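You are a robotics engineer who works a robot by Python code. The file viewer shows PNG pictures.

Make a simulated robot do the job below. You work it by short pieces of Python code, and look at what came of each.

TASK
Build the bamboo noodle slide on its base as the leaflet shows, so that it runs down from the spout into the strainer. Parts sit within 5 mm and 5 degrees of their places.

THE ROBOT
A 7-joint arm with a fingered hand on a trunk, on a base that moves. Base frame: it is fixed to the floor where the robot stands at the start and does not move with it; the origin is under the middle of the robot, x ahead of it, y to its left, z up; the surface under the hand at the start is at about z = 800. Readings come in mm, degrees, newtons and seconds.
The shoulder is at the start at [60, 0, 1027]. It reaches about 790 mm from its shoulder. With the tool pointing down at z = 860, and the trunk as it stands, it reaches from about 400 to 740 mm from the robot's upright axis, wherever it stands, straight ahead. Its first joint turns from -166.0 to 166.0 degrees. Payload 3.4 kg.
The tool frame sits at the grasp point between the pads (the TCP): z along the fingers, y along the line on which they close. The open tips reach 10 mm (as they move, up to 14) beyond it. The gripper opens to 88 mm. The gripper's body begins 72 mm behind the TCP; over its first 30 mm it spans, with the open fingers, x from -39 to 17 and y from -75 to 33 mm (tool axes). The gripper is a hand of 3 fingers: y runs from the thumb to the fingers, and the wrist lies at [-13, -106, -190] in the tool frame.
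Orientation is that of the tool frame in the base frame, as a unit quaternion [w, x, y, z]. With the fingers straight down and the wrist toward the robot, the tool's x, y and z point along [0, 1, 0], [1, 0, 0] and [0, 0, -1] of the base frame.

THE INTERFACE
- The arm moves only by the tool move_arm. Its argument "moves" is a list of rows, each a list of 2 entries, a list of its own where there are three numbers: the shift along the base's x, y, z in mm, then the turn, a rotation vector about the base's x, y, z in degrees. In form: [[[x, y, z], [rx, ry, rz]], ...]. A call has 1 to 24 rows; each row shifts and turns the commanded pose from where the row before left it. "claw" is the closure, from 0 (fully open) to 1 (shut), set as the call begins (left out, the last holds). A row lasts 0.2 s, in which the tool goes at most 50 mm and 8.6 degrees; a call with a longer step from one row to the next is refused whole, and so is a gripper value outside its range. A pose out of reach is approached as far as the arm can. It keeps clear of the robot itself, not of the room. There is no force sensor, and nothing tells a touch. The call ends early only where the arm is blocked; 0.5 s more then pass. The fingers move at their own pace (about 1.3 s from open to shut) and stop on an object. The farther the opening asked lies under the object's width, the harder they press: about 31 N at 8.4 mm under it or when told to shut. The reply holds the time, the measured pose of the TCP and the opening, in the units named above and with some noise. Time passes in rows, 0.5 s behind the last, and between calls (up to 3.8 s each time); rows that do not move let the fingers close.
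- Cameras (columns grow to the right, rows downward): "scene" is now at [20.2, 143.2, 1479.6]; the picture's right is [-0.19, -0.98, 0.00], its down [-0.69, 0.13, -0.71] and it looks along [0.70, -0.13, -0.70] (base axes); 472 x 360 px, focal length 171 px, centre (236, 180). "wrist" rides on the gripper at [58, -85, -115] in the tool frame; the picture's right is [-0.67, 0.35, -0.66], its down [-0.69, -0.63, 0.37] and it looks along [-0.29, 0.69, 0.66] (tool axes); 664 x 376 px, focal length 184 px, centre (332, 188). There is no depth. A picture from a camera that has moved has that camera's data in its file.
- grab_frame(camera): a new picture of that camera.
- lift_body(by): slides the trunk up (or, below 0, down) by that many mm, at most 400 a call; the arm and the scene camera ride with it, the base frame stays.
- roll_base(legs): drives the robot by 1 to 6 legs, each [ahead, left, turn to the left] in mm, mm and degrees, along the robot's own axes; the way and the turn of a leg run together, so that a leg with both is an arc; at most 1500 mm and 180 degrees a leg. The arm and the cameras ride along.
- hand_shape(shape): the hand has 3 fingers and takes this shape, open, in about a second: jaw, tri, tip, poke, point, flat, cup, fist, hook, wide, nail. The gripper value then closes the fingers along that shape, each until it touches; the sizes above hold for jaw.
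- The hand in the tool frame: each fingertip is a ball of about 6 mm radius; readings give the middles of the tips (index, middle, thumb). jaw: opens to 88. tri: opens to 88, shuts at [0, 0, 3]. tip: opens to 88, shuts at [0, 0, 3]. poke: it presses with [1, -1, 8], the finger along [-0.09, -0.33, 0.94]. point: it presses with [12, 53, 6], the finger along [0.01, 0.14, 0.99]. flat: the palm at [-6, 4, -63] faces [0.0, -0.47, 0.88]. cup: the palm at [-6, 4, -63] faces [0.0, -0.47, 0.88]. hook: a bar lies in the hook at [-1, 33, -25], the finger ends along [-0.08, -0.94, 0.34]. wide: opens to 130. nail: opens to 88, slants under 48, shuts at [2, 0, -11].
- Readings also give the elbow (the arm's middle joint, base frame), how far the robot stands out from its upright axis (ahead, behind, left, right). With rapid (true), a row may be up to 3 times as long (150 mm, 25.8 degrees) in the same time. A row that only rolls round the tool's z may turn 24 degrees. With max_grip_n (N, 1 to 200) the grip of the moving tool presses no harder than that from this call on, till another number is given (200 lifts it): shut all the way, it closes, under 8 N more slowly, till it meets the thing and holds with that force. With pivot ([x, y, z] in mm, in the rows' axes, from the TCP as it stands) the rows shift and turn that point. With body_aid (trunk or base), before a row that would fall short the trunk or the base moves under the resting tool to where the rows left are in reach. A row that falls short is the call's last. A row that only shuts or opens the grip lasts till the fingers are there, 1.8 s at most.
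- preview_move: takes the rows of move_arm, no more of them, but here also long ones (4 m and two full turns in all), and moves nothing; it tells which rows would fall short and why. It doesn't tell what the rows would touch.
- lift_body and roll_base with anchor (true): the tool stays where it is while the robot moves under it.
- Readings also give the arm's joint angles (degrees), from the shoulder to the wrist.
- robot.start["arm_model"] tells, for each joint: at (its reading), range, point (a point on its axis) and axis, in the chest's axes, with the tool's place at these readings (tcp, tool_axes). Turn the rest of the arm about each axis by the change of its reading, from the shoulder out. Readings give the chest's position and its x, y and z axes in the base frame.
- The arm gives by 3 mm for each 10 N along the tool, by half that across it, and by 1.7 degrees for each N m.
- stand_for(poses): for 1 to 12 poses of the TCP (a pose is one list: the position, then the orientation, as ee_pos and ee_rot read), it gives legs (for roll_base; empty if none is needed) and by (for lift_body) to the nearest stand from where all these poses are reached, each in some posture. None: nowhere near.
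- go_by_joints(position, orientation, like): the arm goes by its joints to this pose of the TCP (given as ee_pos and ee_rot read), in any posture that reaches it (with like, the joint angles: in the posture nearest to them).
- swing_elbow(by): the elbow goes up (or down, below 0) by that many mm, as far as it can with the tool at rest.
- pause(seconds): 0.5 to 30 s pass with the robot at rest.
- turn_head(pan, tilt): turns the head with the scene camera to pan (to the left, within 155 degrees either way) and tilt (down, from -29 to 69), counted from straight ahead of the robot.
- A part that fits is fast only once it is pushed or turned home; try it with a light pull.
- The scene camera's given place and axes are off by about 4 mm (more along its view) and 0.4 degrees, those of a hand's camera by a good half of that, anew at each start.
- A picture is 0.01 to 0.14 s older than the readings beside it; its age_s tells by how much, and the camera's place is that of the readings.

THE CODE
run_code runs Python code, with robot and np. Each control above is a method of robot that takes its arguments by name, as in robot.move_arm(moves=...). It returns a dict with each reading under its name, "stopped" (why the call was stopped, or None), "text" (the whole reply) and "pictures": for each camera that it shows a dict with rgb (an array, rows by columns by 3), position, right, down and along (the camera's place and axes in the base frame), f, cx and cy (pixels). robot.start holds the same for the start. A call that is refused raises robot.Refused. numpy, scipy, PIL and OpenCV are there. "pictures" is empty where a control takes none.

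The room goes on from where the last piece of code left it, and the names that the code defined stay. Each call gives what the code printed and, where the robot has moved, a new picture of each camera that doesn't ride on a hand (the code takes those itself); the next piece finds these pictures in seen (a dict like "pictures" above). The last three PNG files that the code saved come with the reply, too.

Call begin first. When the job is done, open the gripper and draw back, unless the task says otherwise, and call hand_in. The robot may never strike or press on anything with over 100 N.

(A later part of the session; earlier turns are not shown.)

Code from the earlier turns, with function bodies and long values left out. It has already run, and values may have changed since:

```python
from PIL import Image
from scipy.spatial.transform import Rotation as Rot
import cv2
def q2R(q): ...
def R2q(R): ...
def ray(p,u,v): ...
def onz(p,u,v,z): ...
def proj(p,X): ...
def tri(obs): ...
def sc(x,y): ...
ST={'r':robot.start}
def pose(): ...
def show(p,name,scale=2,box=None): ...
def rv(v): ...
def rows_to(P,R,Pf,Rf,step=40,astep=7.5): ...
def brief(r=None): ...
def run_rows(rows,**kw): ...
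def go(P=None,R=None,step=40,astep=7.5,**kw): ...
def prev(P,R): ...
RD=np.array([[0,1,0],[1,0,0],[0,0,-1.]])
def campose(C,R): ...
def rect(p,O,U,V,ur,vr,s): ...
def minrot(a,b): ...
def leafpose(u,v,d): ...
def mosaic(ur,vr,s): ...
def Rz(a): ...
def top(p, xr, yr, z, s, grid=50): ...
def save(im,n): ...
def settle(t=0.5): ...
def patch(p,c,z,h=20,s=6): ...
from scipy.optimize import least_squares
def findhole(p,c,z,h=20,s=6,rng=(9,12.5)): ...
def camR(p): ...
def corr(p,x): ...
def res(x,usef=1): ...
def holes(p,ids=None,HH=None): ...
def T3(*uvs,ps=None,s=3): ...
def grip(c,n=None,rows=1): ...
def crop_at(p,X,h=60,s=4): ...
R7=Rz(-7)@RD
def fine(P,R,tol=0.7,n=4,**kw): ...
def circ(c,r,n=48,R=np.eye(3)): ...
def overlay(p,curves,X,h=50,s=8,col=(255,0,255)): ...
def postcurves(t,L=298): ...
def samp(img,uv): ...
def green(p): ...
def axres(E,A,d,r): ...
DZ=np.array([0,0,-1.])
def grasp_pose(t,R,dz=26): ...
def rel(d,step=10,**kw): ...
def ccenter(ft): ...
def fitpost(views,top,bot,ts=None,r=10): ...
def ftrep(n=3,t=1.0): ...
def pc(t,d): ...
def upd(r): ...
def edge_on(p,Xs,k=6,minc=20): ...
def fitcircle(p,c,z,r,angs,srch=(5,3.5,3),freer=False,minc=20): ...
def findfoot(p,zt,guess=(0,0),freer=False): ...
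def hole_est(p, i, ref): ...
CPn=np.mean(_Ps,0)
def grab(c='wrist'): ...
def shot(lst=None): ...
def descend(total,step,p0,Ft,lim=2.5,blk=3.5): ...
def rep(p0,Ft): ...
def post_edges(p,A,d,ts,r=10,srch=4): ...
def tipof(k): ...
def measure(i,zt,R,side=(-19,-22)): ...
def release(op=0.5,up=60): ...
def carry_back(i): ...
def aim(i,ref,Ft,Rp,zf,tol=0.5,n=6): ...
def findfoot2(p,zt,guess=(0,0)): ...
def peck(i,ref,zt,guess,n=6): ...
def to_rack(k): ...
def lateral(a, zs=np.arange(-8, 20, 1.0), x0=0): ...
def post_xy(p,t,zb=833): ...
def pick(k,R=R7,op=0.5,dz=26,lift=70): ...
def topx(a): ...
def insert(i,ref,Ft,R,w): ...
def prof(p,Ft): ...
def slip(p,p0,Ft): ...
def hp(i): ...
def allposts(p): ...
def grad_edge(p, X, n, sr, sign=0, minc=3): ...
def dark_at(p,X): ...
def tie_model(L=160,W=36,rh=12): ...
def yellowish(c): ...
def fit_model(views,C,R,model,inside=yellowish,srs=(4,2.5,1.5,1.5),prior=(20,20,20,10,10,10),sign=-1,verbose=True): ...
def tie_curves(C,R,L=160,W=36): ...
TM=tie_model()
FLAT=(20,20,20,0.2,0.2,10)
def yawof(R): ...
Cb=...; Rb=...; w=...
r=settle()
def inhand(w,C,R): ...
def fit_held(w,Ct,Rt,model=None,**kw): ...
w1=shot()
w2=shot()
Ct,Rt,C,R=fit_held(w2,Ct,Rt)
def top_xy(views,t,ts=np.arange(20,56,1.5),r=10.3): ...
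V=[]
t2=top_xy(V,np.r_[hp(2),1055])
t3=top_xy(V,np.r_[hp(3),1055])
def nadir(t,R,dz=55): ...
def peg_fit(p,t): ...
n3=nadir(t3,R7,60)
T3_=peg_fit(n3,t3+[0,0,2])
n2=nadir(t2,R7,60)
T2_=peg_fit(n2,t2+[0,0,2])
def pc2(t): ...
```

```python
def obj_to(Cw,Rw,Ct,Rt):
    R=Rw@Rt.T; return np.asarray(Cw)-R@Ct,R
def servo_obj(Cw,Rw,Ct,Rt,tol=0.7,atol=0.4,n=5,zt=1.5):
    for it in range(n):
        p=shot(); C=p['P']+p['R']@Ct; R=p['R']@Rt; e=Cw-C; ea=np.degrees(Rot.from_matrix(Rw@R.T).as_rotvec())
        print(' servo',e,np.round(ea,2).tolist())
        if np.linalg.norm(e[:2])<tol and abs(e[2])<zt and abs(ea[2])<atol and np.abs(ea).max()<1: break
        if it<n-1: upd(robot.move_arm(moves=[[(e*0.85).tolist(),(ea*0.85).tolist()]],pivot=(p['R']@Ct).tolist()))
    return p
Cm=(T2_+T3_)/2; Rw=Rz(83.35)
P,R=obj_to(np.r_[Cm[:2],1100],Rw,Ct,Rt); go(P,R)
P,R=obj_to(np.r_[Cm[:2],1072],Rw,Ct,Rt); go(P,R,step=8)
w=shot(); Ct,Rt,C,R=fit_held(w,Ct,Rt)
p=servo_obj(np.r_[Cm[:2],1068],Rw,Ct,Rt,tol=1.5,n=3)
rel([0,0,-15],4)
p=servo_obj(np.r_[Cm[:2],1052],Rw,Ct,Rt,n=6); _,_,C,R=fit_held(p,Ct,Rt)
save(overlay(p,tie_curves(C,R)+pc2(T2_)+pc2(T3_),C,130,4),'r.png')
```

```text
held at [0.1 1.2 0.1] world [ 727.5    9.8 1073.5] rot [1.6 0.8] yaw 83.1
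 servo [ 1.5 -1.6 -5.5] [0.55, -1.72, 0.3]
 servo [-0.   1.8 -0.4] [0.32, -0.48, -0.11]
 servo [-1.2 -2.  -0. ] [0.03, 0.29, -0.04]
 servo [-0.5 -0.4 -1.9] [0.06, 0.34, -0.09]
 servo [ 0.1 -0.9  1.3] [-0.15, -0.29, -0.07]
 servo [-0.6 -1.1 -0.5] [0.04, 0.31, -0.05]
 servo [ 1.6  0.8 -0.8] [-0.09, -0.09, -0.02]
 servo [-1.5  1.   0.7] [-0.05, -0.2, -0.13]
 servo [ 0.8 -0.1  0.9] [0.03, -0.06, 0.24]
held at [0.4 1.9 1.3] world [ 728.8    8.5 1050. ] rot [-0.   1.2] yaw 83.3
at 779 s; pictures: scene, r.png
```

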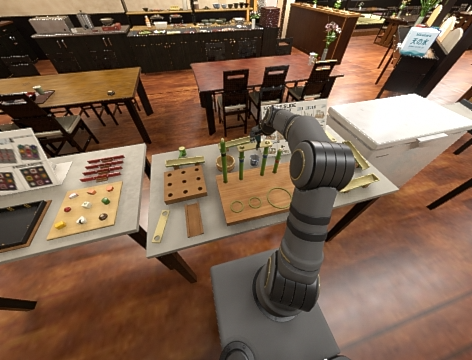

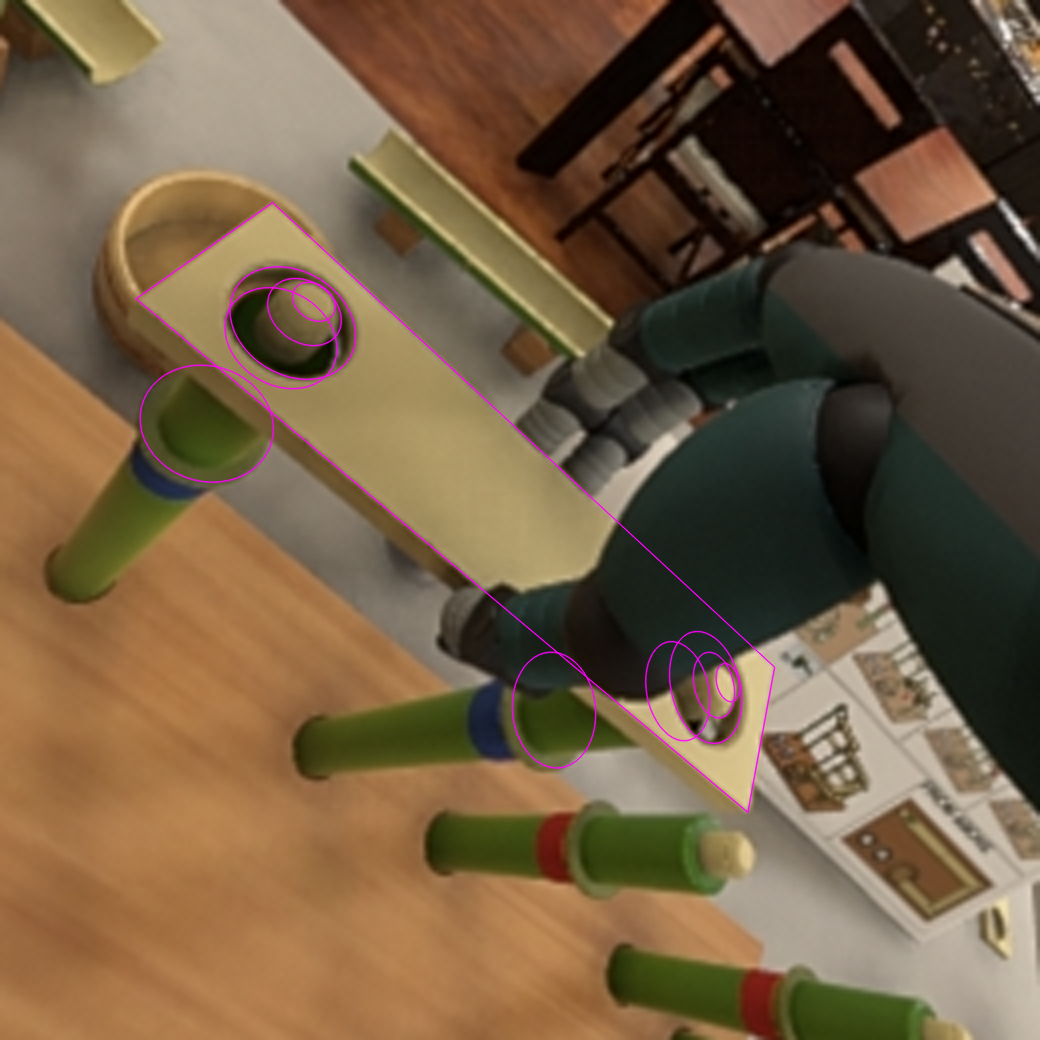

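```python
def lower_tie(Ct,Rt,total,step,Cxy=None):
    z0=pose()[0][2]; cmd=0; C0=None
    while cmd<total-1e-6:
        d=np.array([0,0,-step/2.])
        if Cxy is not None:
            P,R=pose(); d[:2]=np.clip((Cxy-(P+R@Ct)[:2])*0.25,-0.6,0.6)
        upd(robot.move_arm(moves=[[d.tolist(),[0,0,0]]]*2)); cmd+=step; p=grab()
        C,R=fit_model([p],p['P']+p['R']@Ct,p['R']@Rt,TM,verbose=False); c,r=inhand(p,C,R); da=np.degrees(Rot.from_matrix(Rt.T@r).as_rotvec())
        lag=cmd-(z0-p['P'][2]); print('cmd',cmd,'C',C,'moved',c-Ct,'rot',da,'lag %.1f'%lag)
        if abs(da[1])>2.2 or (Ct-c)[2]>3 or lag>3.5: return p,C,R,False
    return p,C,R,True
p=shot(); Ct,Rt,C,R=fit_held(p,Ct,Rt)
p,C,R,ok=lower_tie(Ct,Rt,15,3,Cm[:2]); print(ok)
save(overlay(p,tie_curves(C,R),C,130,4),'r.png')
```

```text
held at [0.8 2.1 1.2] world [ 729.1    8.9 1050.2] rot [-1.   1.6] yaw 82.7
cmd 3 C [ 729.6    9.8 1048.4] moved [-0.3 -0.4  0. ] rot [ 1.1 -0.8 -0.1] lag 0.0
cmd 6 C [ 729.7    8.7 1044.8] moved [-0.3 -0.5 -0.5] rot [ 1.7 -1.1  0.4] lag -1.1
cmd 9 C [ 728.7    9.1 1043.2] moved [-0.8 -0.6 -0.4] rot [ 1.7 -0.7  0.3] lag 0.3
cmd 12 C [ 727.2    7.6 1038.8] moved [-0.8 -1.3 -0.6] rot [1.6 0.3 0.8] lag -1.2
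cmd 15 C [ 727.7    8.6 1037. ] moved [-0.7 -1.3 -1.4] rot [ 1.5  0.8 -0.4] lag -0.8
True
at 785 s; pictures: scene, r.png
```

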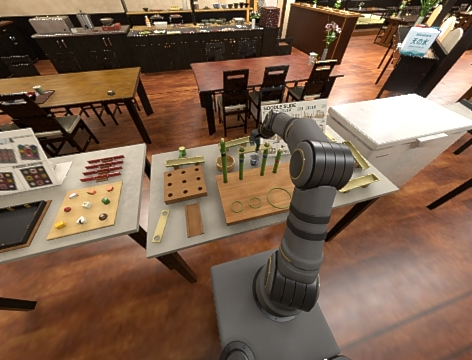

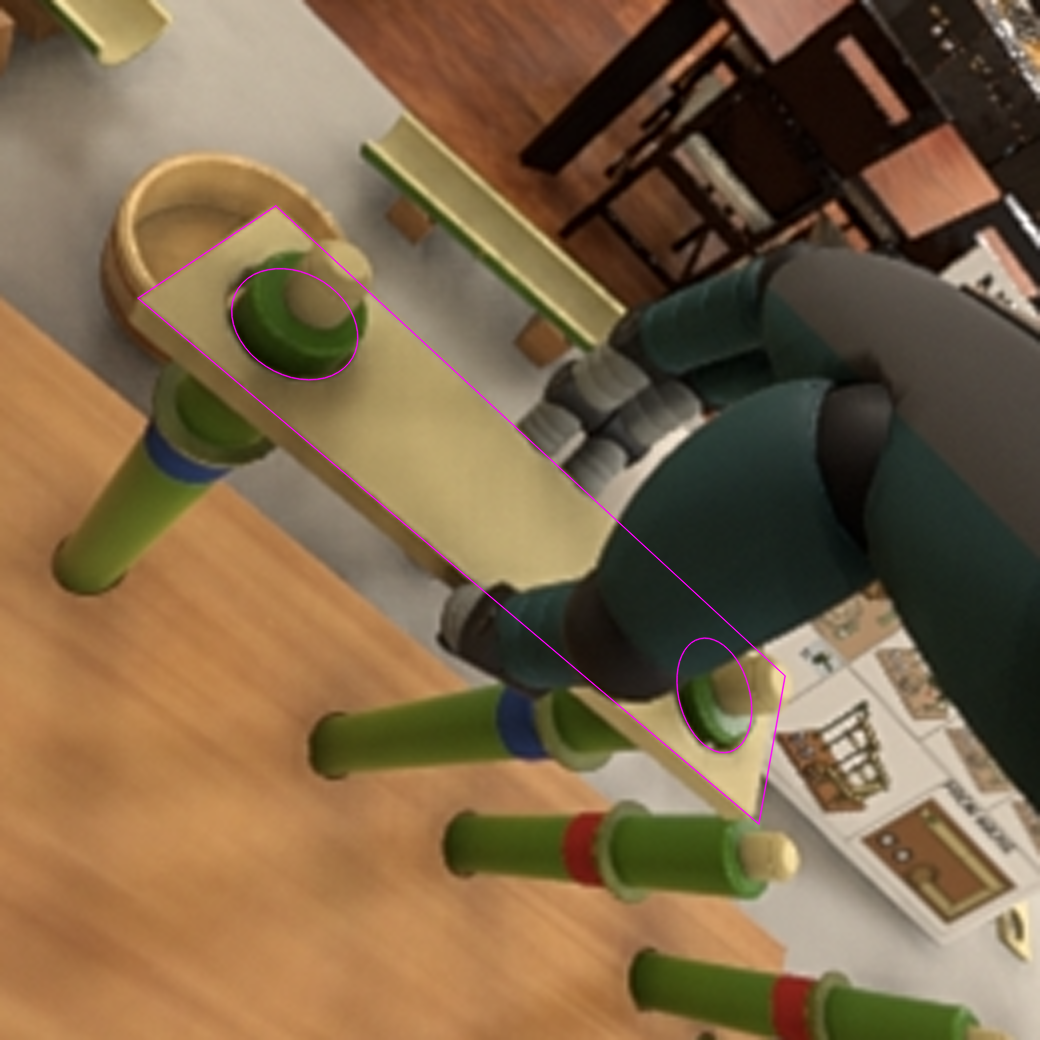

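```python
Ct,Rt=inhand(p,C,R)
p,C,R,ok=lower_tie(Ct,Rt,30,6,Cm[:2]); print(ok)
if ok:
    p,C,R,ok=lower_tie(Ct,Rt,max(2,round((C[2]-1001)/2)*2),2,Cm[:2])
save(overlay(p,tie_curves(C,R),C,130,4),'r.png')
```

```text
cmd 6 C [ 729.3    7.1 1030.6] moved [-0.4  0.3  0.7] rot [ 0.4 -1.1  1. ] lag 1.0
cmd 12 C [ 729.1    9.6 1025.5] moved [-0.2  0.2  0.9] rot [ 0.1 -1.9  0.6] lag 2.1
cmd 18 C [ 729.4   10.  1018.6] moved [-0.2 -0.   0.5] rot [ 0.9 -1.6  1.2] lag 0.8
cmd 24 C [ 728.9   10.1 1013.5] moved [-0.1  0.3  0.8] rot [ 0.5 -0.5  0.7] lag 2.0
cmd 30 C [ 731.8    8.  1006.8] moved [0.2 0.1 0.5] rot [ 0.8 -0.7  0.9] lag 1.1
True
cmd 2 C [ 729.4    7.7 1005.1] moved [0.1 0.3 1. ] rot [1.  0.  0.4] lag 1.3
cmd 4 C [ 730.1    7.4 1003.3] moved [-0.1  0.   0.8] rot [ 0.6 -0.9  0.2] lag 1.3
cmd 6 C [ 729.4    7.7 1001. ] moved [-0.4  0.   1.1] rot [-0.2 -2.3  0.6] lag 1.3
at 793 s; pictures: scene, r.png
```

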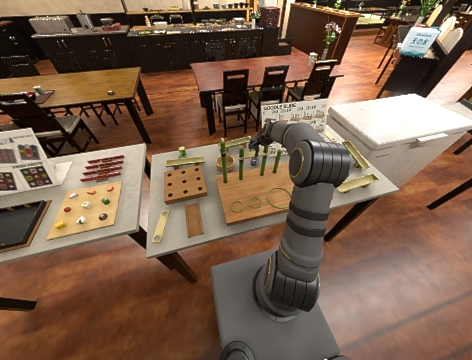

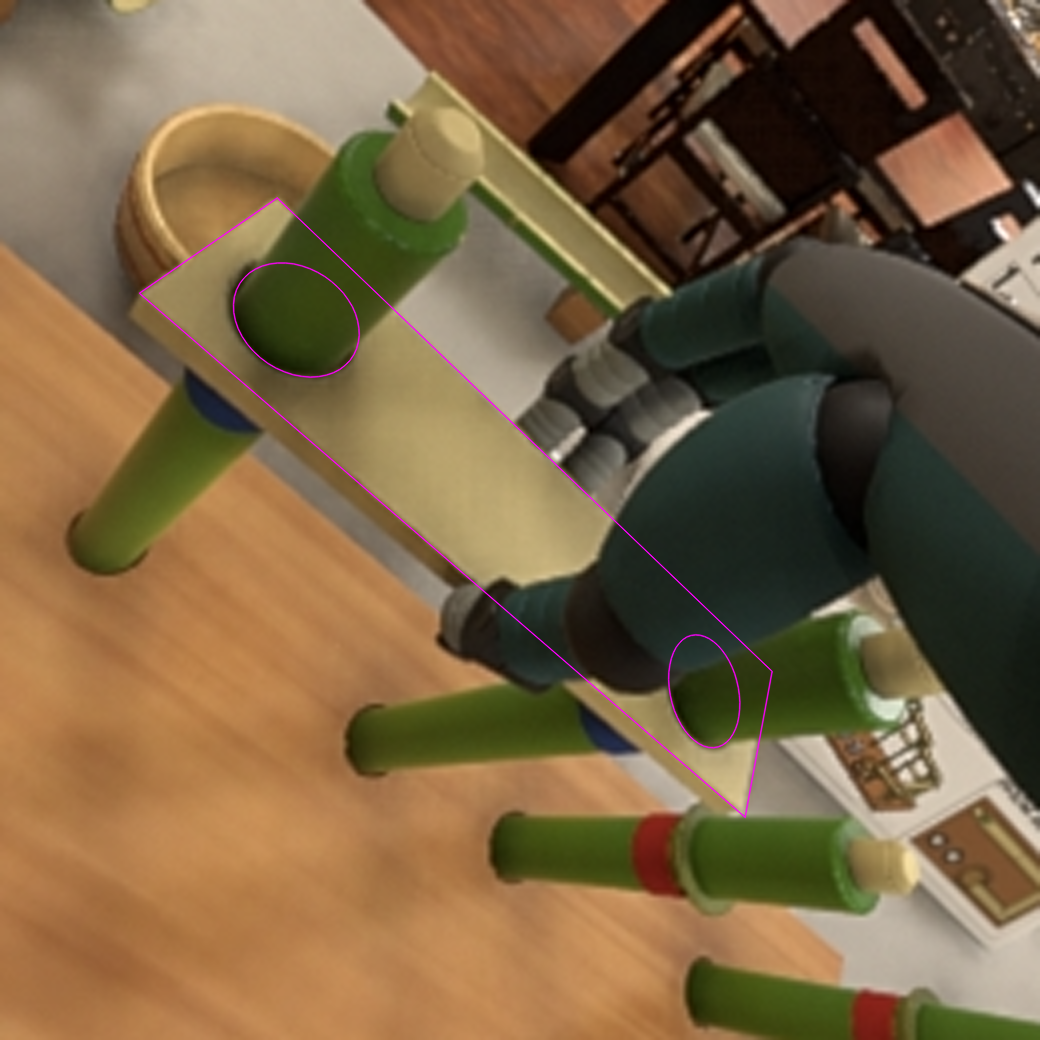

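```python
grip(0.55); grip(0.4); w=shot(); C1,R1=fit_model([w],C,Rz(83.3),TM)
rel([0,0,80],15); go([700,10,1165],R7); w1=shot()
R68=Rz(67.8)@RD
go([620,300,1165],Rz(30)@RD); go([634,505,950],R68); go([634,505,870],R68); brief()
w=shot(); Ca,Ra=fit_model([w],[634,505,808],Rz(157.8),TM,prior=FLAT,srs=(6,4,2.5,1.5))
save(np.hstack([crop_at(w1,C1,110,2.5),overlay(w,tie_curves(Ca,Ra),Ca,110,2.5)]),'r.png')
```

```text
fit [ 729.2    7.2 1000.8] rot [ 0.7  0.  83.3] n [74] med res 0.16
t 806.7 pos [634.5 503.5 871.5] q [-0.001, 0.194, 0.981, 0.0] w 51.1 J [-11.9  51.5  34.2  88.7  -1.2  17.5 -44.7] elb [ 431.2  209.5 1235.9] base [151.1, 177.2, -6.5] chestz 1097.5
fit [636.3 506.2 808. ] rot [ -0.   -0.  157.4] n [124] med res 0.15
at 807 s; pictures: scene, r.png
```

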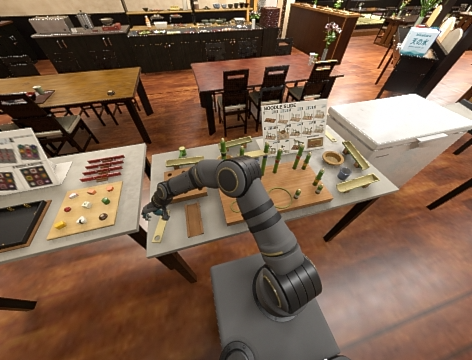

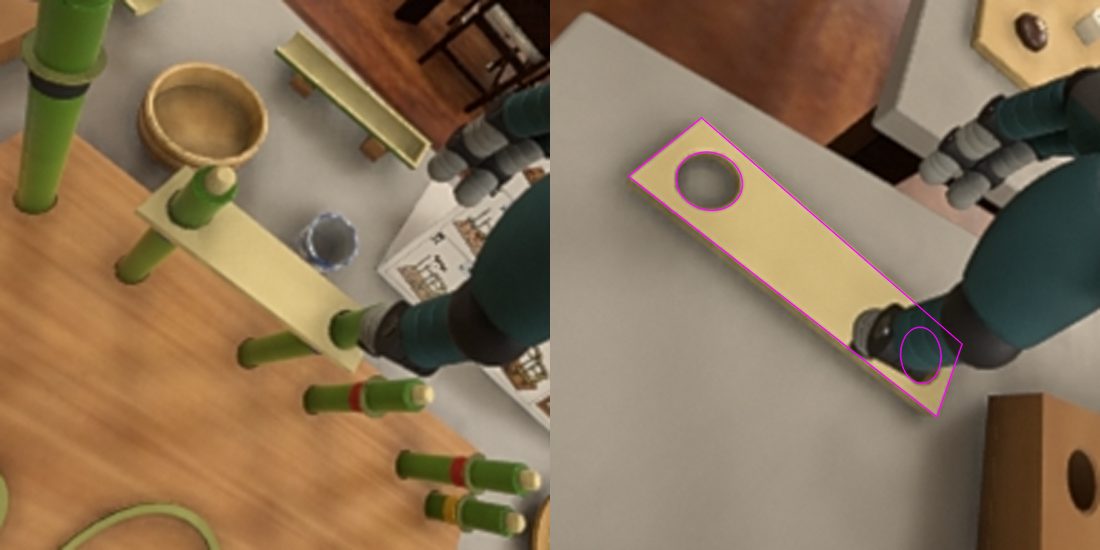

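```python
def tie_down(Ca,Ra,dyaw=-90):
    Rg=Rz(yawof(Ra)+dyaw)@RD
    go(Ca+[0,0,25],Rg,step=10,claw=0.44); fine(Ca+[0,0,25],Rg,tol=1.2,n=2); go(Ca+[0,0,13],Rg,step=4)
    for it in range(4):
        w=shot(); Ca,Ra=fit_model([w],Ca,Ra,TM,prior=(20,20,2,0.2,0.2,10)); e=Ca+[0,0,8]-w['P']; print('err',e)
        if np.abs(e[:2]).max()<1.3 and abs(e[2])<2: break
        if it<3: rel(e*0.85)
    z0=w['P'][2]
    for k in range(1,6):
        rel([0,0,-1.6]); r=settle(); print('cmd',round(z0-1.6*k,1),r['ee_pos'],r['fingertips'])
        if r['ee_pos'][2]-(z0-1.6*k)>2: break
    return Ca,Ra
Ca,Ra=tie_down(Ca,Ra); w=shot(); Ca,Ra=fit_model([w],Ca,Ra,TM,prior=(20,20,20,0.2,0.2,10)); print(w['P'])
save(overlay(w,tie_curves(Ca,Ra),Ca,130,4),'r.png')
```

```text
fit [636.3 506.2 808. ] rot [ -0.   -0.  157.4] n [0] med res 0.00
err [ 0.9 -0.3 -2. ]
fit [636.3 506.2 808. ] rot [ -0.   -0.  157.4] n [0] med res 0.00
err [ 0.5 -0.1 -3. ]
fit [636.3 506.2 808. ] rot [ -0.   -0.  157.4] n [0] med res 0.00
err [-0.5 -0.2  0.9]
cmd 813.5 [637.3, 507.4, 813.3] [[7.3, 31.2, 4.1], [-7.5, 31.3, 2.9], [0.1, -32.1, 1.5]]
cmd 811.9 [637.1, 505.6, 811.3] [[7.3, 31.2, 4.1], [-7.5, 31.3, 2.9], [0.1, -32.1, 1.5]]
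cmd 810.3 [637.4, 505.7, 809.8] [[7.3, 31.2, 4.1], [-7.5, 31.3, 2.9], [0.1, -32.1, 1.5]]
cmd 808.7 [637.4, 505.7, 809.3] [[7.3, 31.2, 4.1], [-7.5, 31.3, 2.9], [0.1, -32.1, 1.5]]
cmd 807.1 [638.2, 506.1, 808.5] [[6.7, 30.7, 3.2], [-6.9, 29.3, 2.7], [0.1, -32.1, 1.5]]
fit [636.3 506.2 808. ] rot [ -0.   -0.  157.4] n [0] med res 0.00
[635.6 506.9 809.6]
at 818 s; pictures: scene, r.png
```

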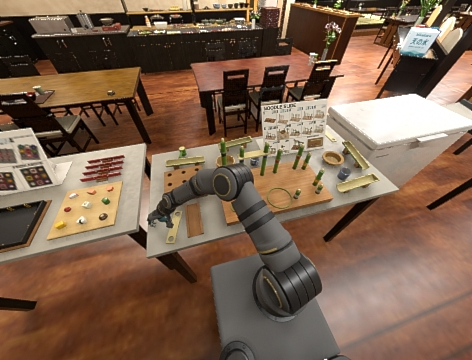

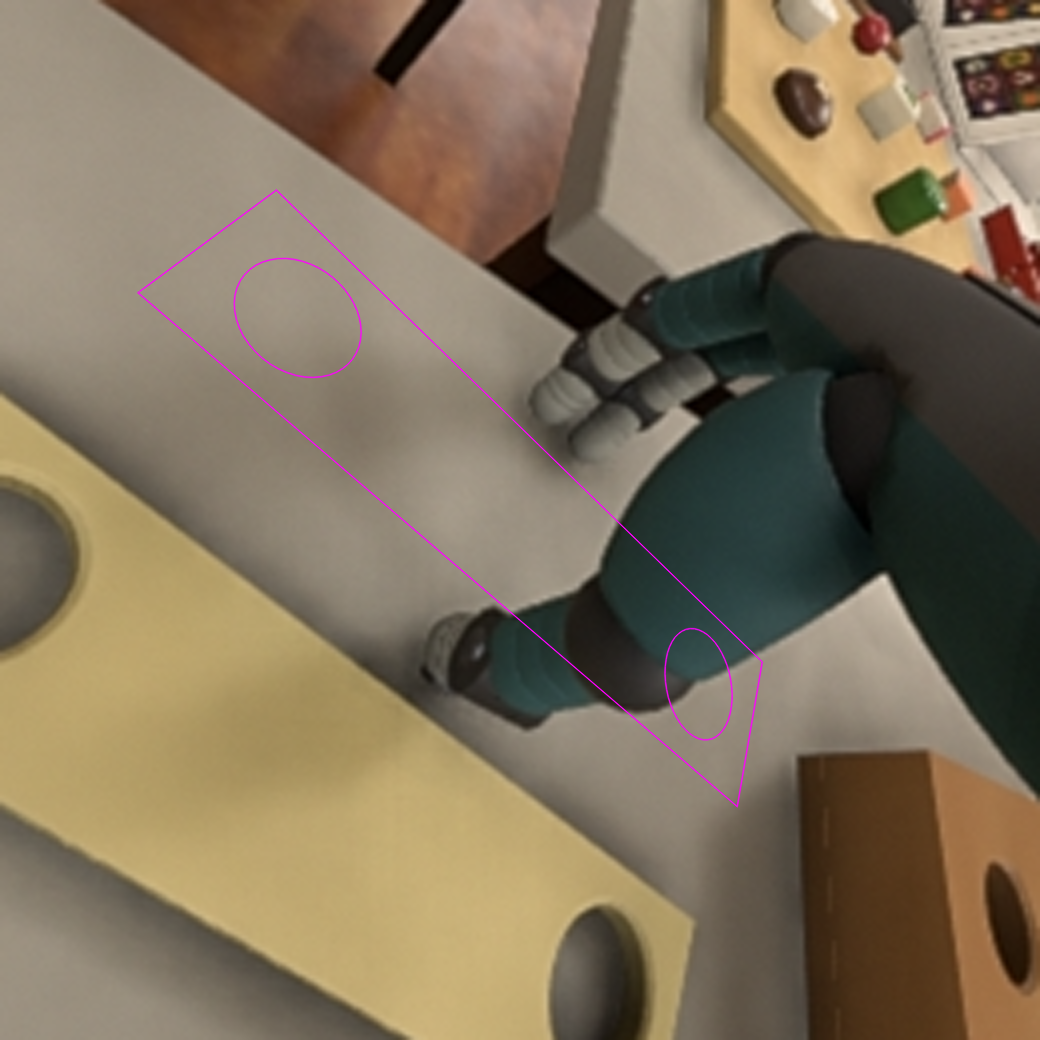

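```python
brief(); print(ST['r']['text'])
for k in range(4):
    rel([0,0,15],8); brief()
w=shot(); show(w,'w.png',2); save(top(w,(490,720),(300,580),808,4),'a.png')
```

```text
t 818.3 pos [638.2 506.2 808.5] q [0.005, 0.197, 0.98, 0.002] w 49.1 J [-13.7  61.   32.4  85.4  -3.2  11.3 -46.8] elb [ 448.8  216.9 1200.5] base [151.1, 177.2, -6.5] chestz 1097.5
t: 818.3
ee_pos: [638.2, 506.2, 808.5]
ee_rot: [0.005, 0.197, 0.98, 0.002]
grip_width: 49.1
shape: tri
fingertips: [[6.7, 30.7, 3.2], [-6.9, 29.3, 2.7], [0.1, -32.1, 1.5]]
joint angles: [-13.7, 61.0, 32.4, 85.4, -3.2, 11.3, -46.8]
elbow: [448.8, 216.9, 1200.5]
trunk travel left (down, up): [-571.0, 19.0]
robot x, y, heading: [151.1, 177.2, -6.5]
stands out: [485.0, 273.0, 438.0, 275.0]
chest position: [153.4, 177.6, 1097.5]
chest axes: [[0.9933, -0.1153, 0.0002], [0.1153, 0.9933, -0.0008], [-0.0001, 0.0008, 1.0]]
head pan, tilt: [-14.9, 50.0]
t 819.2 pos [634.7 507.  822.4] q [0.001, 0.197, 0.98, -0.001] w 48.7 J [-13.9  58.9  32.3  86.1  -2.8  12.7 -45.9] elb [ 447.1  219.7 1208.7] base [151.1, 177.2, -6.5] chestz 1097.5
t 820.1 pos [637.3 508.  836.8] q [0.001, 0.197, 0.98, 0.0] w 48.7 J [-13.8  56.6  32.6  86.7  -2.5  14.1 -45.1] elb [ 440.3  216.2 1215.9] base [151.1, 177.2, -6.5] chestz 1097.5
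t 821.1 pos [634.3 506.2 852.4] q [0.001, 0.197, 0.98, -0.001] w 48.7 J [-13.2  54.2  33.   87.7  -2.1  15.4 -44.5] elb [ 439.2  213.7 1225.7] base [151.1, 177.2, -6.5] chestz 1097.5
t 821.9 pos [636.6 506.5 867.7] q [0.001, 0.197, 0.98, -0.001] w 48.7 J [-12.9  52.1  33.4  88.2  -1.8  16.8 -43.9] elb [ 431.7  213.1 1233.2] base [151.1, 177.2, -6.5] chestz 1097.5
at 822 s; pictures: scene, w.png, a.png
```

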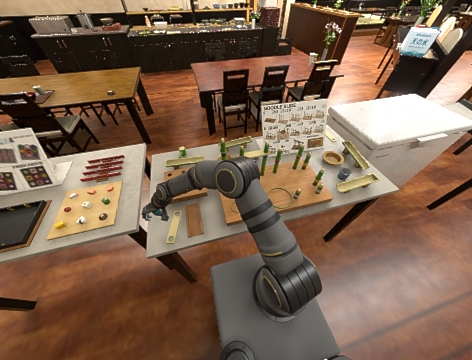

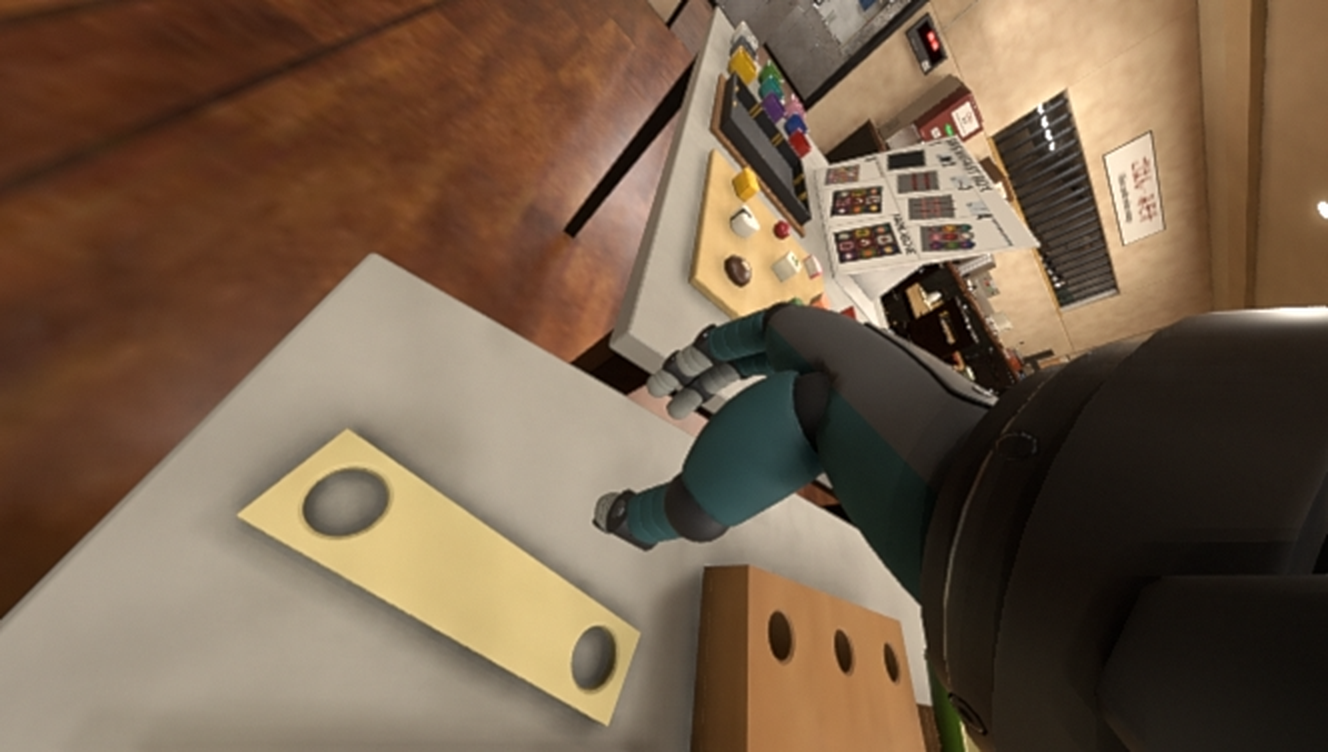

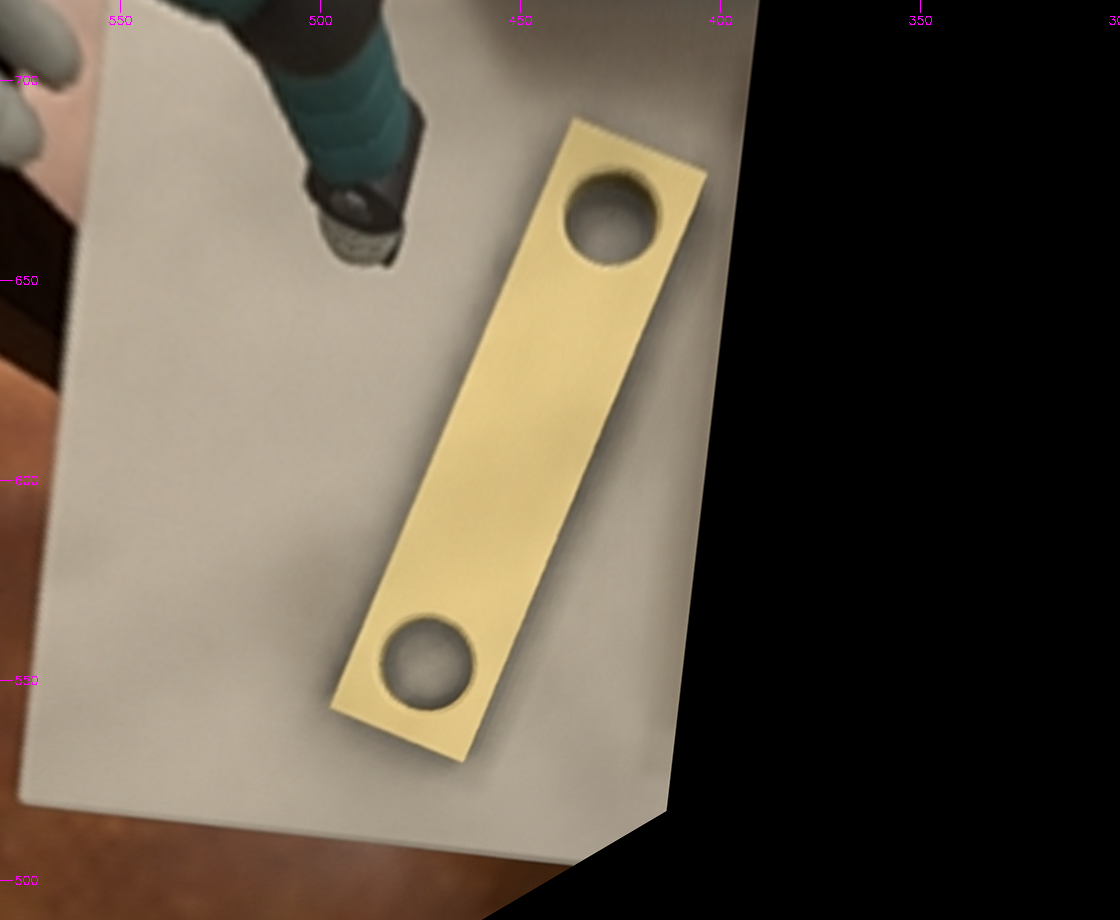

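```python
Ca,Ra=fit_model([w],[610,450,808],Rz(157.7),TM,prior=FLAT,srs=(6,4,2.5,1.5))
def nfit(w,C,R,model=None):
    M,N=model or TM; X=C+M@R.T; n=N@R.T; off,mm=grad_edge(w,X,n,1.5,-1,minc=6); ok=~np.isnan(off)
    return int(yellowish(dark_at(w,X[ok]-n[ok]*2.2)).sum())
def tie_down(Ca,Ra,dyaw=-90):
    Rg=Rz(yawof(Ra)+dyaw)@RD
    go(Ca+[0,0,60],Rg,step=15); go(Ca+[0,0,25],Rg,step=10); fine(Ca+[0,0,25],Rg,tol=1.2,n=2)
    w=shot(); Ca,Ra=fit_model([w],Ca,Ra,TM,prior=(20,20,2,0.2,0.2,10)); assert nfit(w,Ca,Ra)>50
    go(Ca+[0,0,13],Rg,step=4)
    for it in range(4):
        w=shot(); Ca,Ra=fit_model([w],Ca,Ra,TM,prior=(20,20,2,0.2,0.2,10)); assert nfit(w,Ca,Ra)>50; e=Ca+[0,0,8]-w['P']; print('err',e)
        if np.abs(e[:2]).max()<1.3 and abs(e[2])<2: break
        if it<3: rel(e*0.85)
    z0=w['P'][2]
    for k in range(1,7):
        rel([0,0,-1.6]); r=settle(); print('cmd',round(z0-1.6*k,1),r['ee_pos'],r['fingertips'])
        if r['ee_pos'][2]-(z0-1.6*k)>2 or z0-1.6*k<Ca[2]-0.2: break
    return Ca,Ra
Ca,Ra=tie_down(Ca,Ra); w=shot(); Ca,Ra=fit_model([w],Ca,Ra,TM,prior=(20,20,20,0.2,0.2,10)); print(w['P'])
save(overlay(w,tie_curves(Ca,Ra),Ca,130,4),'r.png')
```

```text
fit [609.9 450.5 808.1] rot [  0.   -0.  157.5] n [160] med res 0.15
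fit [609.6 452.3 806.7] rot [  0.   -0.  157.4] n [116] med res 0.18
fit [610.8 451.1 807.9] rot [ -0.   -0.  157.4] n [117] med res 0.24
err [ 0.  -1.  -2.5]
fit [609.4 452.9 806.9] rot [ -0.   -0.1 157.4] n [119] med res 0.21
err [-0.7 -0.4 -0.8]
cmd 814.1 [610.1, 451.0, 815.3] [[6.7, 30.7, 3.2], [-7.9, 30.5, 3.5], [0.1, -32.1, 1.5]]
cmd 812.5 [608.1, 451.7, 813.8] [[6.7, 30.7, 3.2], [-7.9, 30.5, 3.5], [0.1, -32.1, 1.5]]
cmd 810.9 [610.3, 452.5, 811.5] [[6.7, 30.7, 3.2], [-7.9, 30.5, 3.5], [0.1, -32.1, 1.5]]
cmd 809.3 [610.3, 449.4, 809.8] [[6.7, 30.7, 3.2], [-7.2, 31.0, 2.7], [0.1, -32.1, 1.5]]
cmd 807.7 [610.7, 451.9, 809.5] [[6.7, 30.7, 3.2], [-7.7, 31.0, 2.9], [0.1, -32.1, 1.5]]
cmd 806.1 [610.2, 449.9, 809.6] [[6.8, 25.2, 2.3], [-6.9, 25.7, 3.0], [0.1, -26.9, 2.2]]
fit [610.5 451.7 807.5] rot [ -0.   -0.1 157.6] n [121] med res 0.23
[611.7 452.  808.8]
at 838 s; pictures: scene, r.png
```

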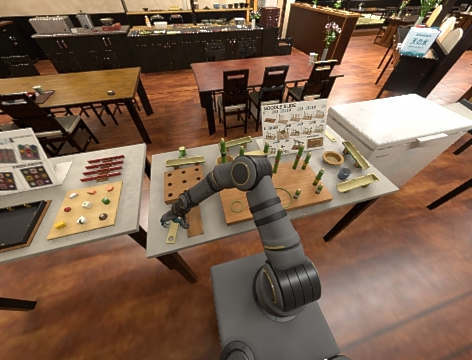

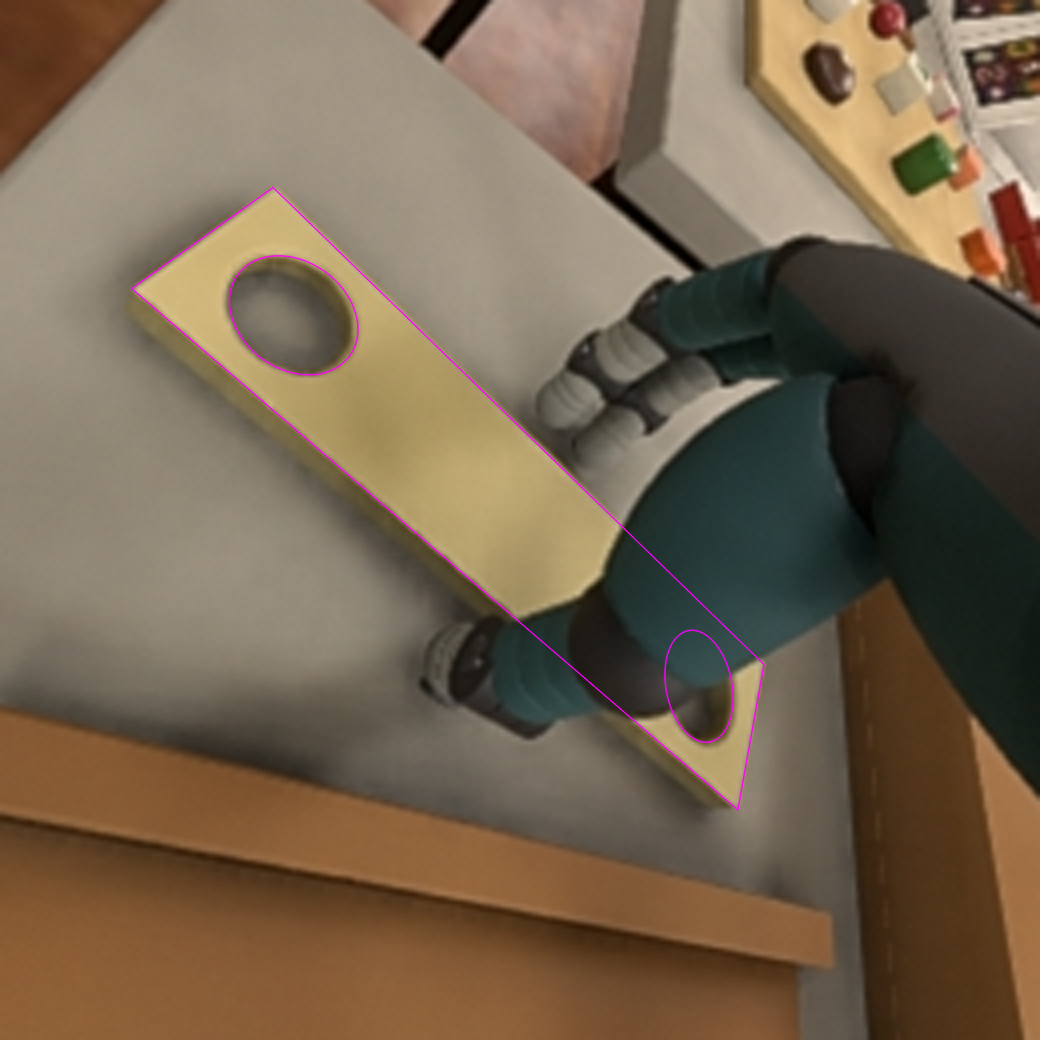

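```python
rel([0,0,1.5]); r=settle(); print(r['ee_pos'],r['fingertips'])
grip(0.65,rows=3); r=settle(); print(r['ee_pos'],r['grip_width'],r['fingertips'])
Ct,Rt=inhand(w,Ca,Ra)
rel([0,0,10],2.5); w1=shot(); Ct,Rt,C,R=fit_held(w1,Ct,Rt); print(ST['r']['grip_width'],ST['r']['fingertips'])
run_rows([[[0,0,6],[0,0,0]],[[0,0,-6],[0,0,0]]]*2); settle(2); w2=shot(); Ct,Rt,C,R=fit_held(w2,Ct,Rt); print(ST['r']['grip_width'],nfit(w2,C,R))
save(overlay(w2,tie_curves(C,R),C,130,4),'r.png')
```

```text
[610.2, 451.9, 811.0] [[6.9, 31.0, 3.2], [-7.1, 31.1, 2.7], [-0.3, -32.0, 3.1]]
[610.7, 451.8, 810.8] 32.6 [[8.1, 20.4, 2.9], [-6.4, 20.5, 2.8], [0.2, -24.1, 2.5]]
held at [1.7 0.5 2.8] world [609.3 452.9 815.8] rot [-1.2  0.5] yaw 156.9
31.2 [[7.4, 20.2, 2.7], [-7.6, 20.8, 2.0], [0.5, -24.3, 2.2]]
held at [2.  0.4 3. ] world [609.2 453.1 815.5] rot [-1.5  1.1] yaw 157.9
32.4 114
at 847 s; pictures: scene, r.png
```

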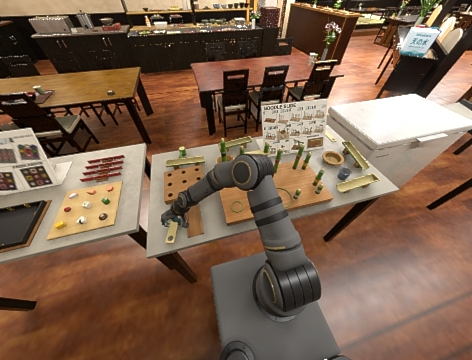

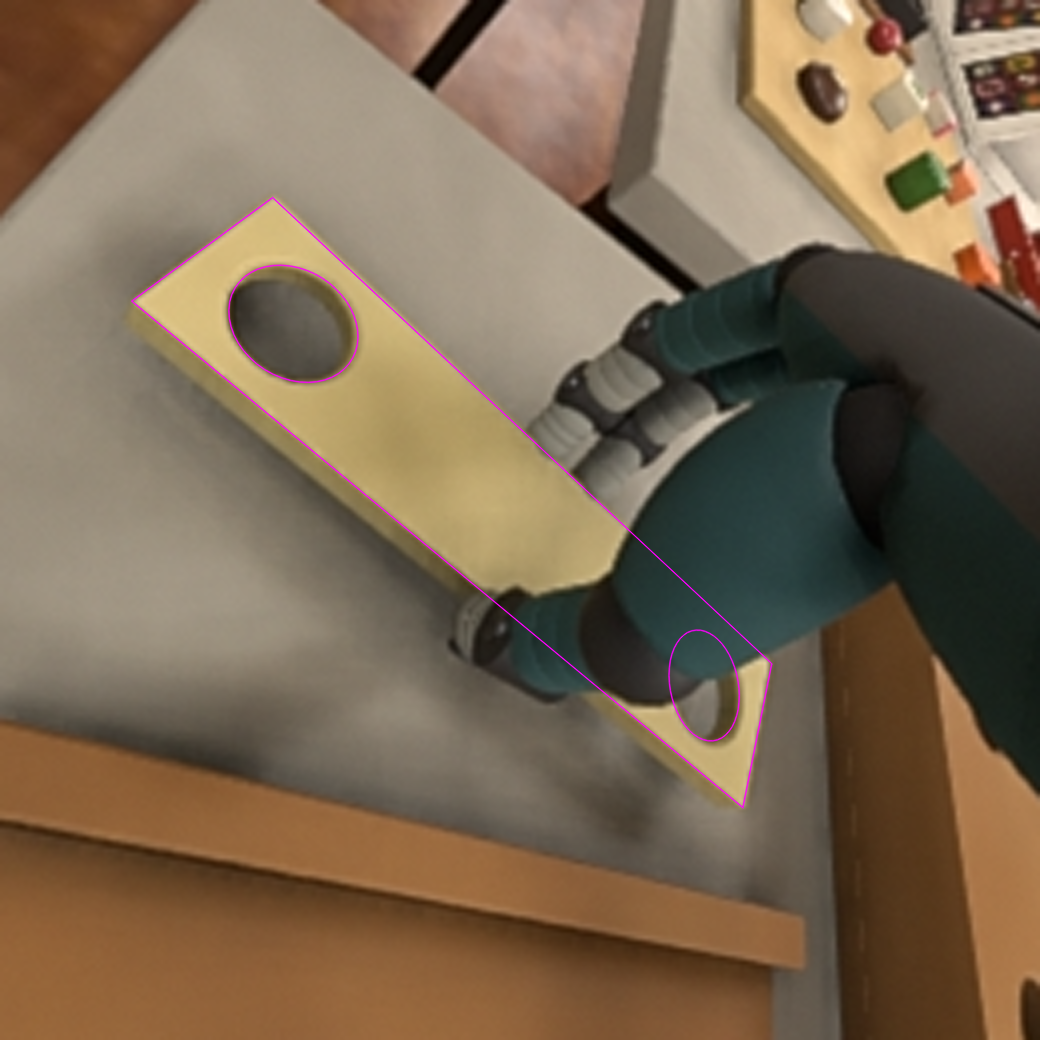

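```python
go([610,450,900],step=15); go([600,300,1000],Rz(30)@RD,step=25,astep=5); go([590,200,1100],R7,step=25,astep=5)
w=shot(); Ct,Rt,C,R=fit_held(w,Ct,Rt)
r=upd(robot.roll_base(legs=[[45,-260,0]])); brief()
go([650,-200,1100],R7,step=25)
def peg_fit(p,t):
    c,r,n,sd=fitcircle(p,t,t[2]-5,6,np.radians(np.arange(0,360,10)),srch=(4,2.5,2.2),freer=True,minc=40)
    print('peg',c,'r %.2f'%r,n,'sd %.2f'%sd,'cam off',p['position'][:2]-c)
    return np.r_[c,t[2]]
t4=np.r_[hp(4),1005]; t5=np.r_[hp(5),1005]
n5=nadir(t5,R7,60); T5_=peg_fit(n5,t5)
n4=nadir(t4,R7,75); T4_=peg_fit(n4,t4)
print(np.linalg.norm(T4_-T5_),np.degrees(np.arctan2(*(T4_-T5_)[1::-1])))
Ct,Rt,C,R=fit_held(n4,Ct,Rt)
def pc2(t): return [circ(t,4),circ(t-[0,0,4],6),circ(t-[0,0,15],10.5),circ(t-[0,0,62],15)]
save(np.vstack([np.hstack([overlay(v,pc2(t),t-[0,0,30],45,5) for v in (n4,n5)]) for t in(T4_,T5_)]),'r.png')
```

```text
held at [1.5 0.7 2.9] world [ 592.7  203.6 1097.8] rot [-0.9  0.4] yaw 83.6
t 857.4 pos [ 603.4  -66.7 1101. ] q [0.003, 0.749, 0.662, 0.001] w 32.0 J [ 52.6 -27.9  52.6 123.4  31.3  39.  -14. ] elb [ 195.2    4.5 1338.9] base [164.9, -88.5, -6.6] chestz 1097.4
go err [-1.4  3.1 -1.1] 0.2
peg [ 697.2 -244. ] r 6.02 36 sd 0.04 cam off [-2.8  3.2]
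go err [1.9 0.6 2.7] 0.1
peg [ 712.4 -125. ] r 5.97 36 sd 0.10 cam off [-0.1 -0.3]
119.91952860037817 82.70433763452169
held at [ 1.4 -0.2  1.3] world [ 789.7 -191.7 1080.2] rot [0.8 2.7] yaw 84.2
Traceback (most recent call last):
  File "code79", line 16, in <module>
    save(np.vstack([np.hstack([overlay(v,pc2(t),t-[0,0,30],45,5) for v in (n4,n5)]) for t in(T4_,T5_)]),'r.png')
                               ~~~~~~~^^^^^^^^^^^^^^^^^^^^^^^^^^
  File "code21", line 14, in overlay
    im=crop_at(p,X,h,s).copy()
       ~~~~~~~^^^^^^^^^
  File "code20", line 10, in crop_at
    return cv2.resize(im,None,fx=s,fy=s,interpolation=cv2.INTER_CUBIC)
           ~~~~~~~~~~^^^^^^^^^^^^^^^^^^^^^^^^^^^^^^^^^^^^^^^^^^^^^^^^^
cv2.error: OpenCV(4.12.0) /io/opencv/modules/imgproc/src/resize.cpp:4208: error: (-215:Assertion failed) !ssize.empty() in function 'resize'
at 864 s; pictures: scene
```

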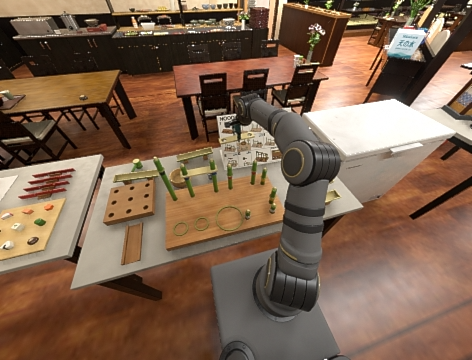

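```python
def crop_at(p,X,h=60,s=4):
    u,v=proj(p,X); u=int(u);v=int(v)
    im=np.array(Image.fromarray(p['rgb']).crop((u-h,v-h,u+h,v+h)))
    return cv2.resize(im,None,fx=s,fy=s,interpolation=cv2.INTER_CUBIC)
def tie_hover(Ta,Tb,Ct,Rt):
    Cm=(Ta+Tb)/2; d=Ta-Tb; Rw=Rz(np.degrees(np.arctan2(d[1],d[0]))); tz=Cm[2]
    P,R=obj_to(np.r_[Cm[:2],tz+45],Rw,Ct,Rt); go(P,R,step=25)
    P,R=obj_to(np.r_[Cm[:2],tz+17],Rw,Ct,Rt); go(P,R,step=8)
    w=shot(); Ct,Rt,C,R=fit_held(w,Ct,Rt)
    p=servo_obj(np.r_[Cm[:2],tz+12],Rw,Ct,Rt,tol=1.5,n=3)
    rel([0,0,-15],4)
    p=servo_obj(np.r_[Cm[:2],tz-4],Rw,Ct,Rt,tol=0.9,n=6); Ct,Rt,C,R=fit_held(p,Ct,Rt)
    save(overlay(p,tie_curves(C,R)+pc2(Ta)+pc2(Tb),C,130,4),'r.png')
    return Cm,Ct,Rt
Cm,Ct,Rt=tie_hover(T4_,T5_,Ct,Rt)
```

```text
held at [1.7 0.  1.7] world [ 705.  -183.4 1022. ] rot [ 0.2 -0.2] yaw 82.6
 servo [-0.3 -1.1 -5. ] [-0.21, -0.19, 0.11]
 servo [0.1 0.1 0.2] [0.11, 0.27, 0.02]
 servo [-1.3 -0.5 -1.1] [-0.0, 0.25, -0.06]
 servo [ 0.9  0.2 -0.5] [0.07, 0.27, 0.02]
held at [1.7 0.4 3.4] world [ 704.4 -184.6  999.8] rot [-1.7  0.6] yaw 82.1
at 873 s; pictures: scene, r.png
```

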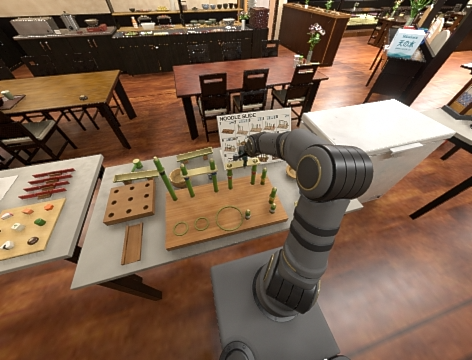

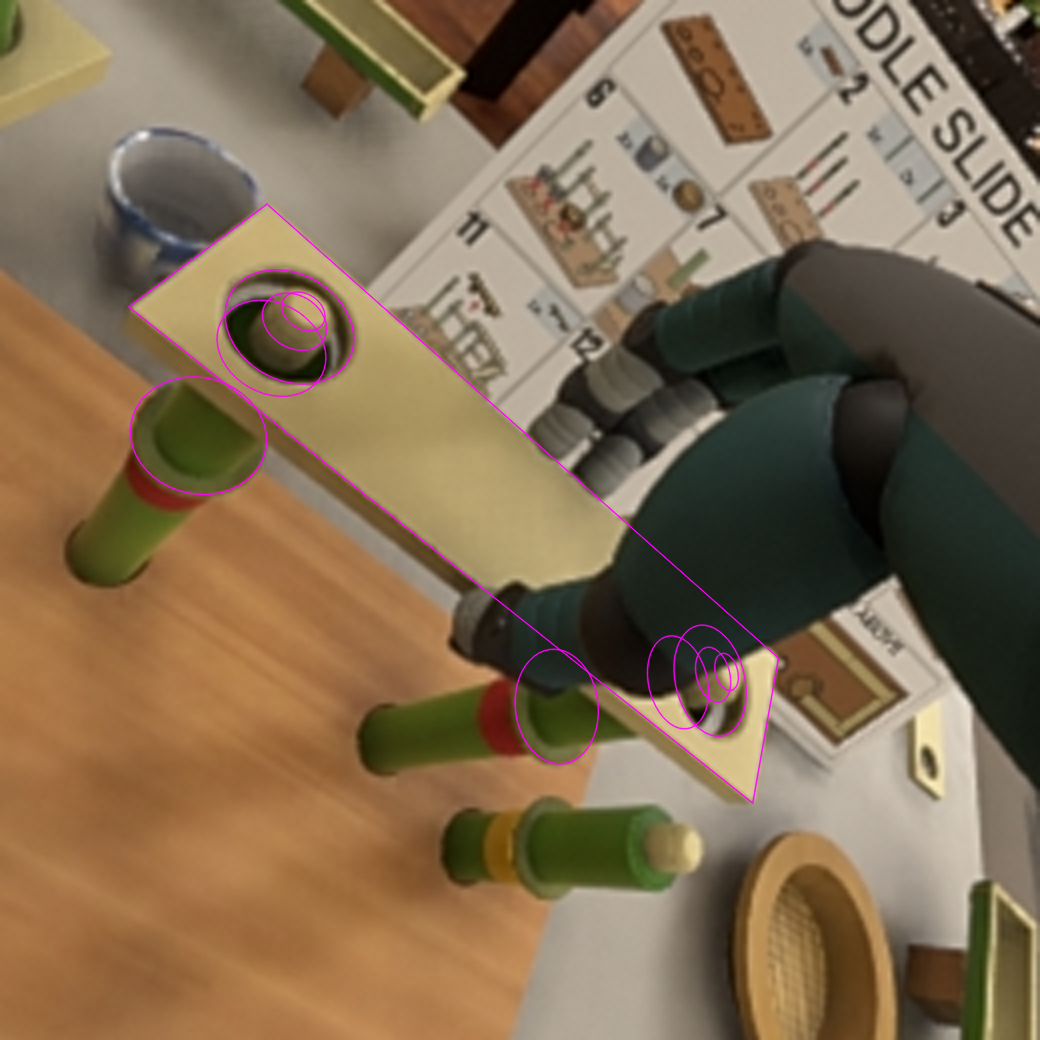

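```python
def tie_finish(Cm,Ct,Rt):
    tz=Cm[2]
    p,C,R,ok=lower_tie(Ct,Rt,18,3,Cm[:2])
    if ok:
        Ct,Rt=inhand(p,C,R); n=int((C[2]-(tz-50))//6); p,C,R,ok=lower_tie(Ct,Rt,6*n,6,Cm[:2])
    if ok:
        Ct,Rt=inhand(p,C,R); p,C,R,ok=lower_tie(Ct,Rt,max(2,round((C[2]-(tz-55.5))/2)*2),2,Cm[:2])
    print(ok); save(overlay(p,tie_curves(C,R),C,130,4),'r.png'); return p,C,R
p,C,R=tie_finish(Cm,Ct,Rt)
```

```text
cmd 3 C [ 705.4 -185.1  996.2] moved [ 0.1 -0.  -0.4] rot [0.  0.9 0.1] lag -1.1
cmd 6 C [ 704.8 -184.1  994.4] moved [ 0.1 -0.1 -0.7] rot [-0.7 -1.5  0.2] lag -0.2
cmd 9 C [ 704.4 -184.4  991.7] moved [ 0.  -0.3 -1. ] rot [ 1.5 -1.3  0.5] lag -0.2
cmd 12 C [ 705.7 -183.5  989. ] moved [-0.3 -0.9 -1.8] rot [1.2 0.  0.4] lag -0.7
cmd 15 C [ 704.9 -183.8  986.2] moved [-0.4 -1.  -2.1] rot [ 1.3 -0.7  0.4] lag -0.7
cmd 18 C [ 704.2 -184.7  983.1] moved [-0.3 -0.9 -2. ] rot [1.3 0.5 1.1] lag -0.7
cmd 6 C [ 704.5 -184.2  977.8] moved [-0.1 -0.1  0.1] rot [ 1.7 -0.2 -1.3] lag 0.1
cmd 12 C [ 703.2 -183.5  971.7] moved [-0.2 -0.6  0.2] rot [ 0.3 -0.  -0.3] lag 0.2
cmd 18 C [ 705.2 -183.5  966. ] moved [-0.1 -0.1 -0.1] rot [ 1.6 -1.8 -0.7] lag 0.1
cmd 24 C [ 704.8 -184.   960.3] moved [-0.2 -0.5  0.2] rot [ 0.1 -0.2 -0.4] lag 0.6
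cmd 2 C [ 705.3 -185.3  957. ] moved [-0.   0.1  0.4] rot [-0.   0.   0.2] lag 0.1
cmd 4 C [ 705.  -185.9  955.3] moved [ 0.1  0.  -0.2] rot [ 0.8 -0.4  0.4] lag -0.1
cmd 6 C [ 702.1 -184.6  952.6] moved [ 0.3 -0.1  0. ] rot [0.8 0.1 0.4] lag -0.6
cmd 8 C [ 704.1 -183.3  950.9] moved [ 0.1 -0.3 -0.1] rot [-0.2  0.4  0. ] lag -0.5
cmd 10 C [ 704.4 -184.2  949. ] moved [ 0.2 -0.3 -0.1] rot [-0.4 -0.8  0.4] lag -0.3
True
at 889 s; pictures: scene, r.png
```

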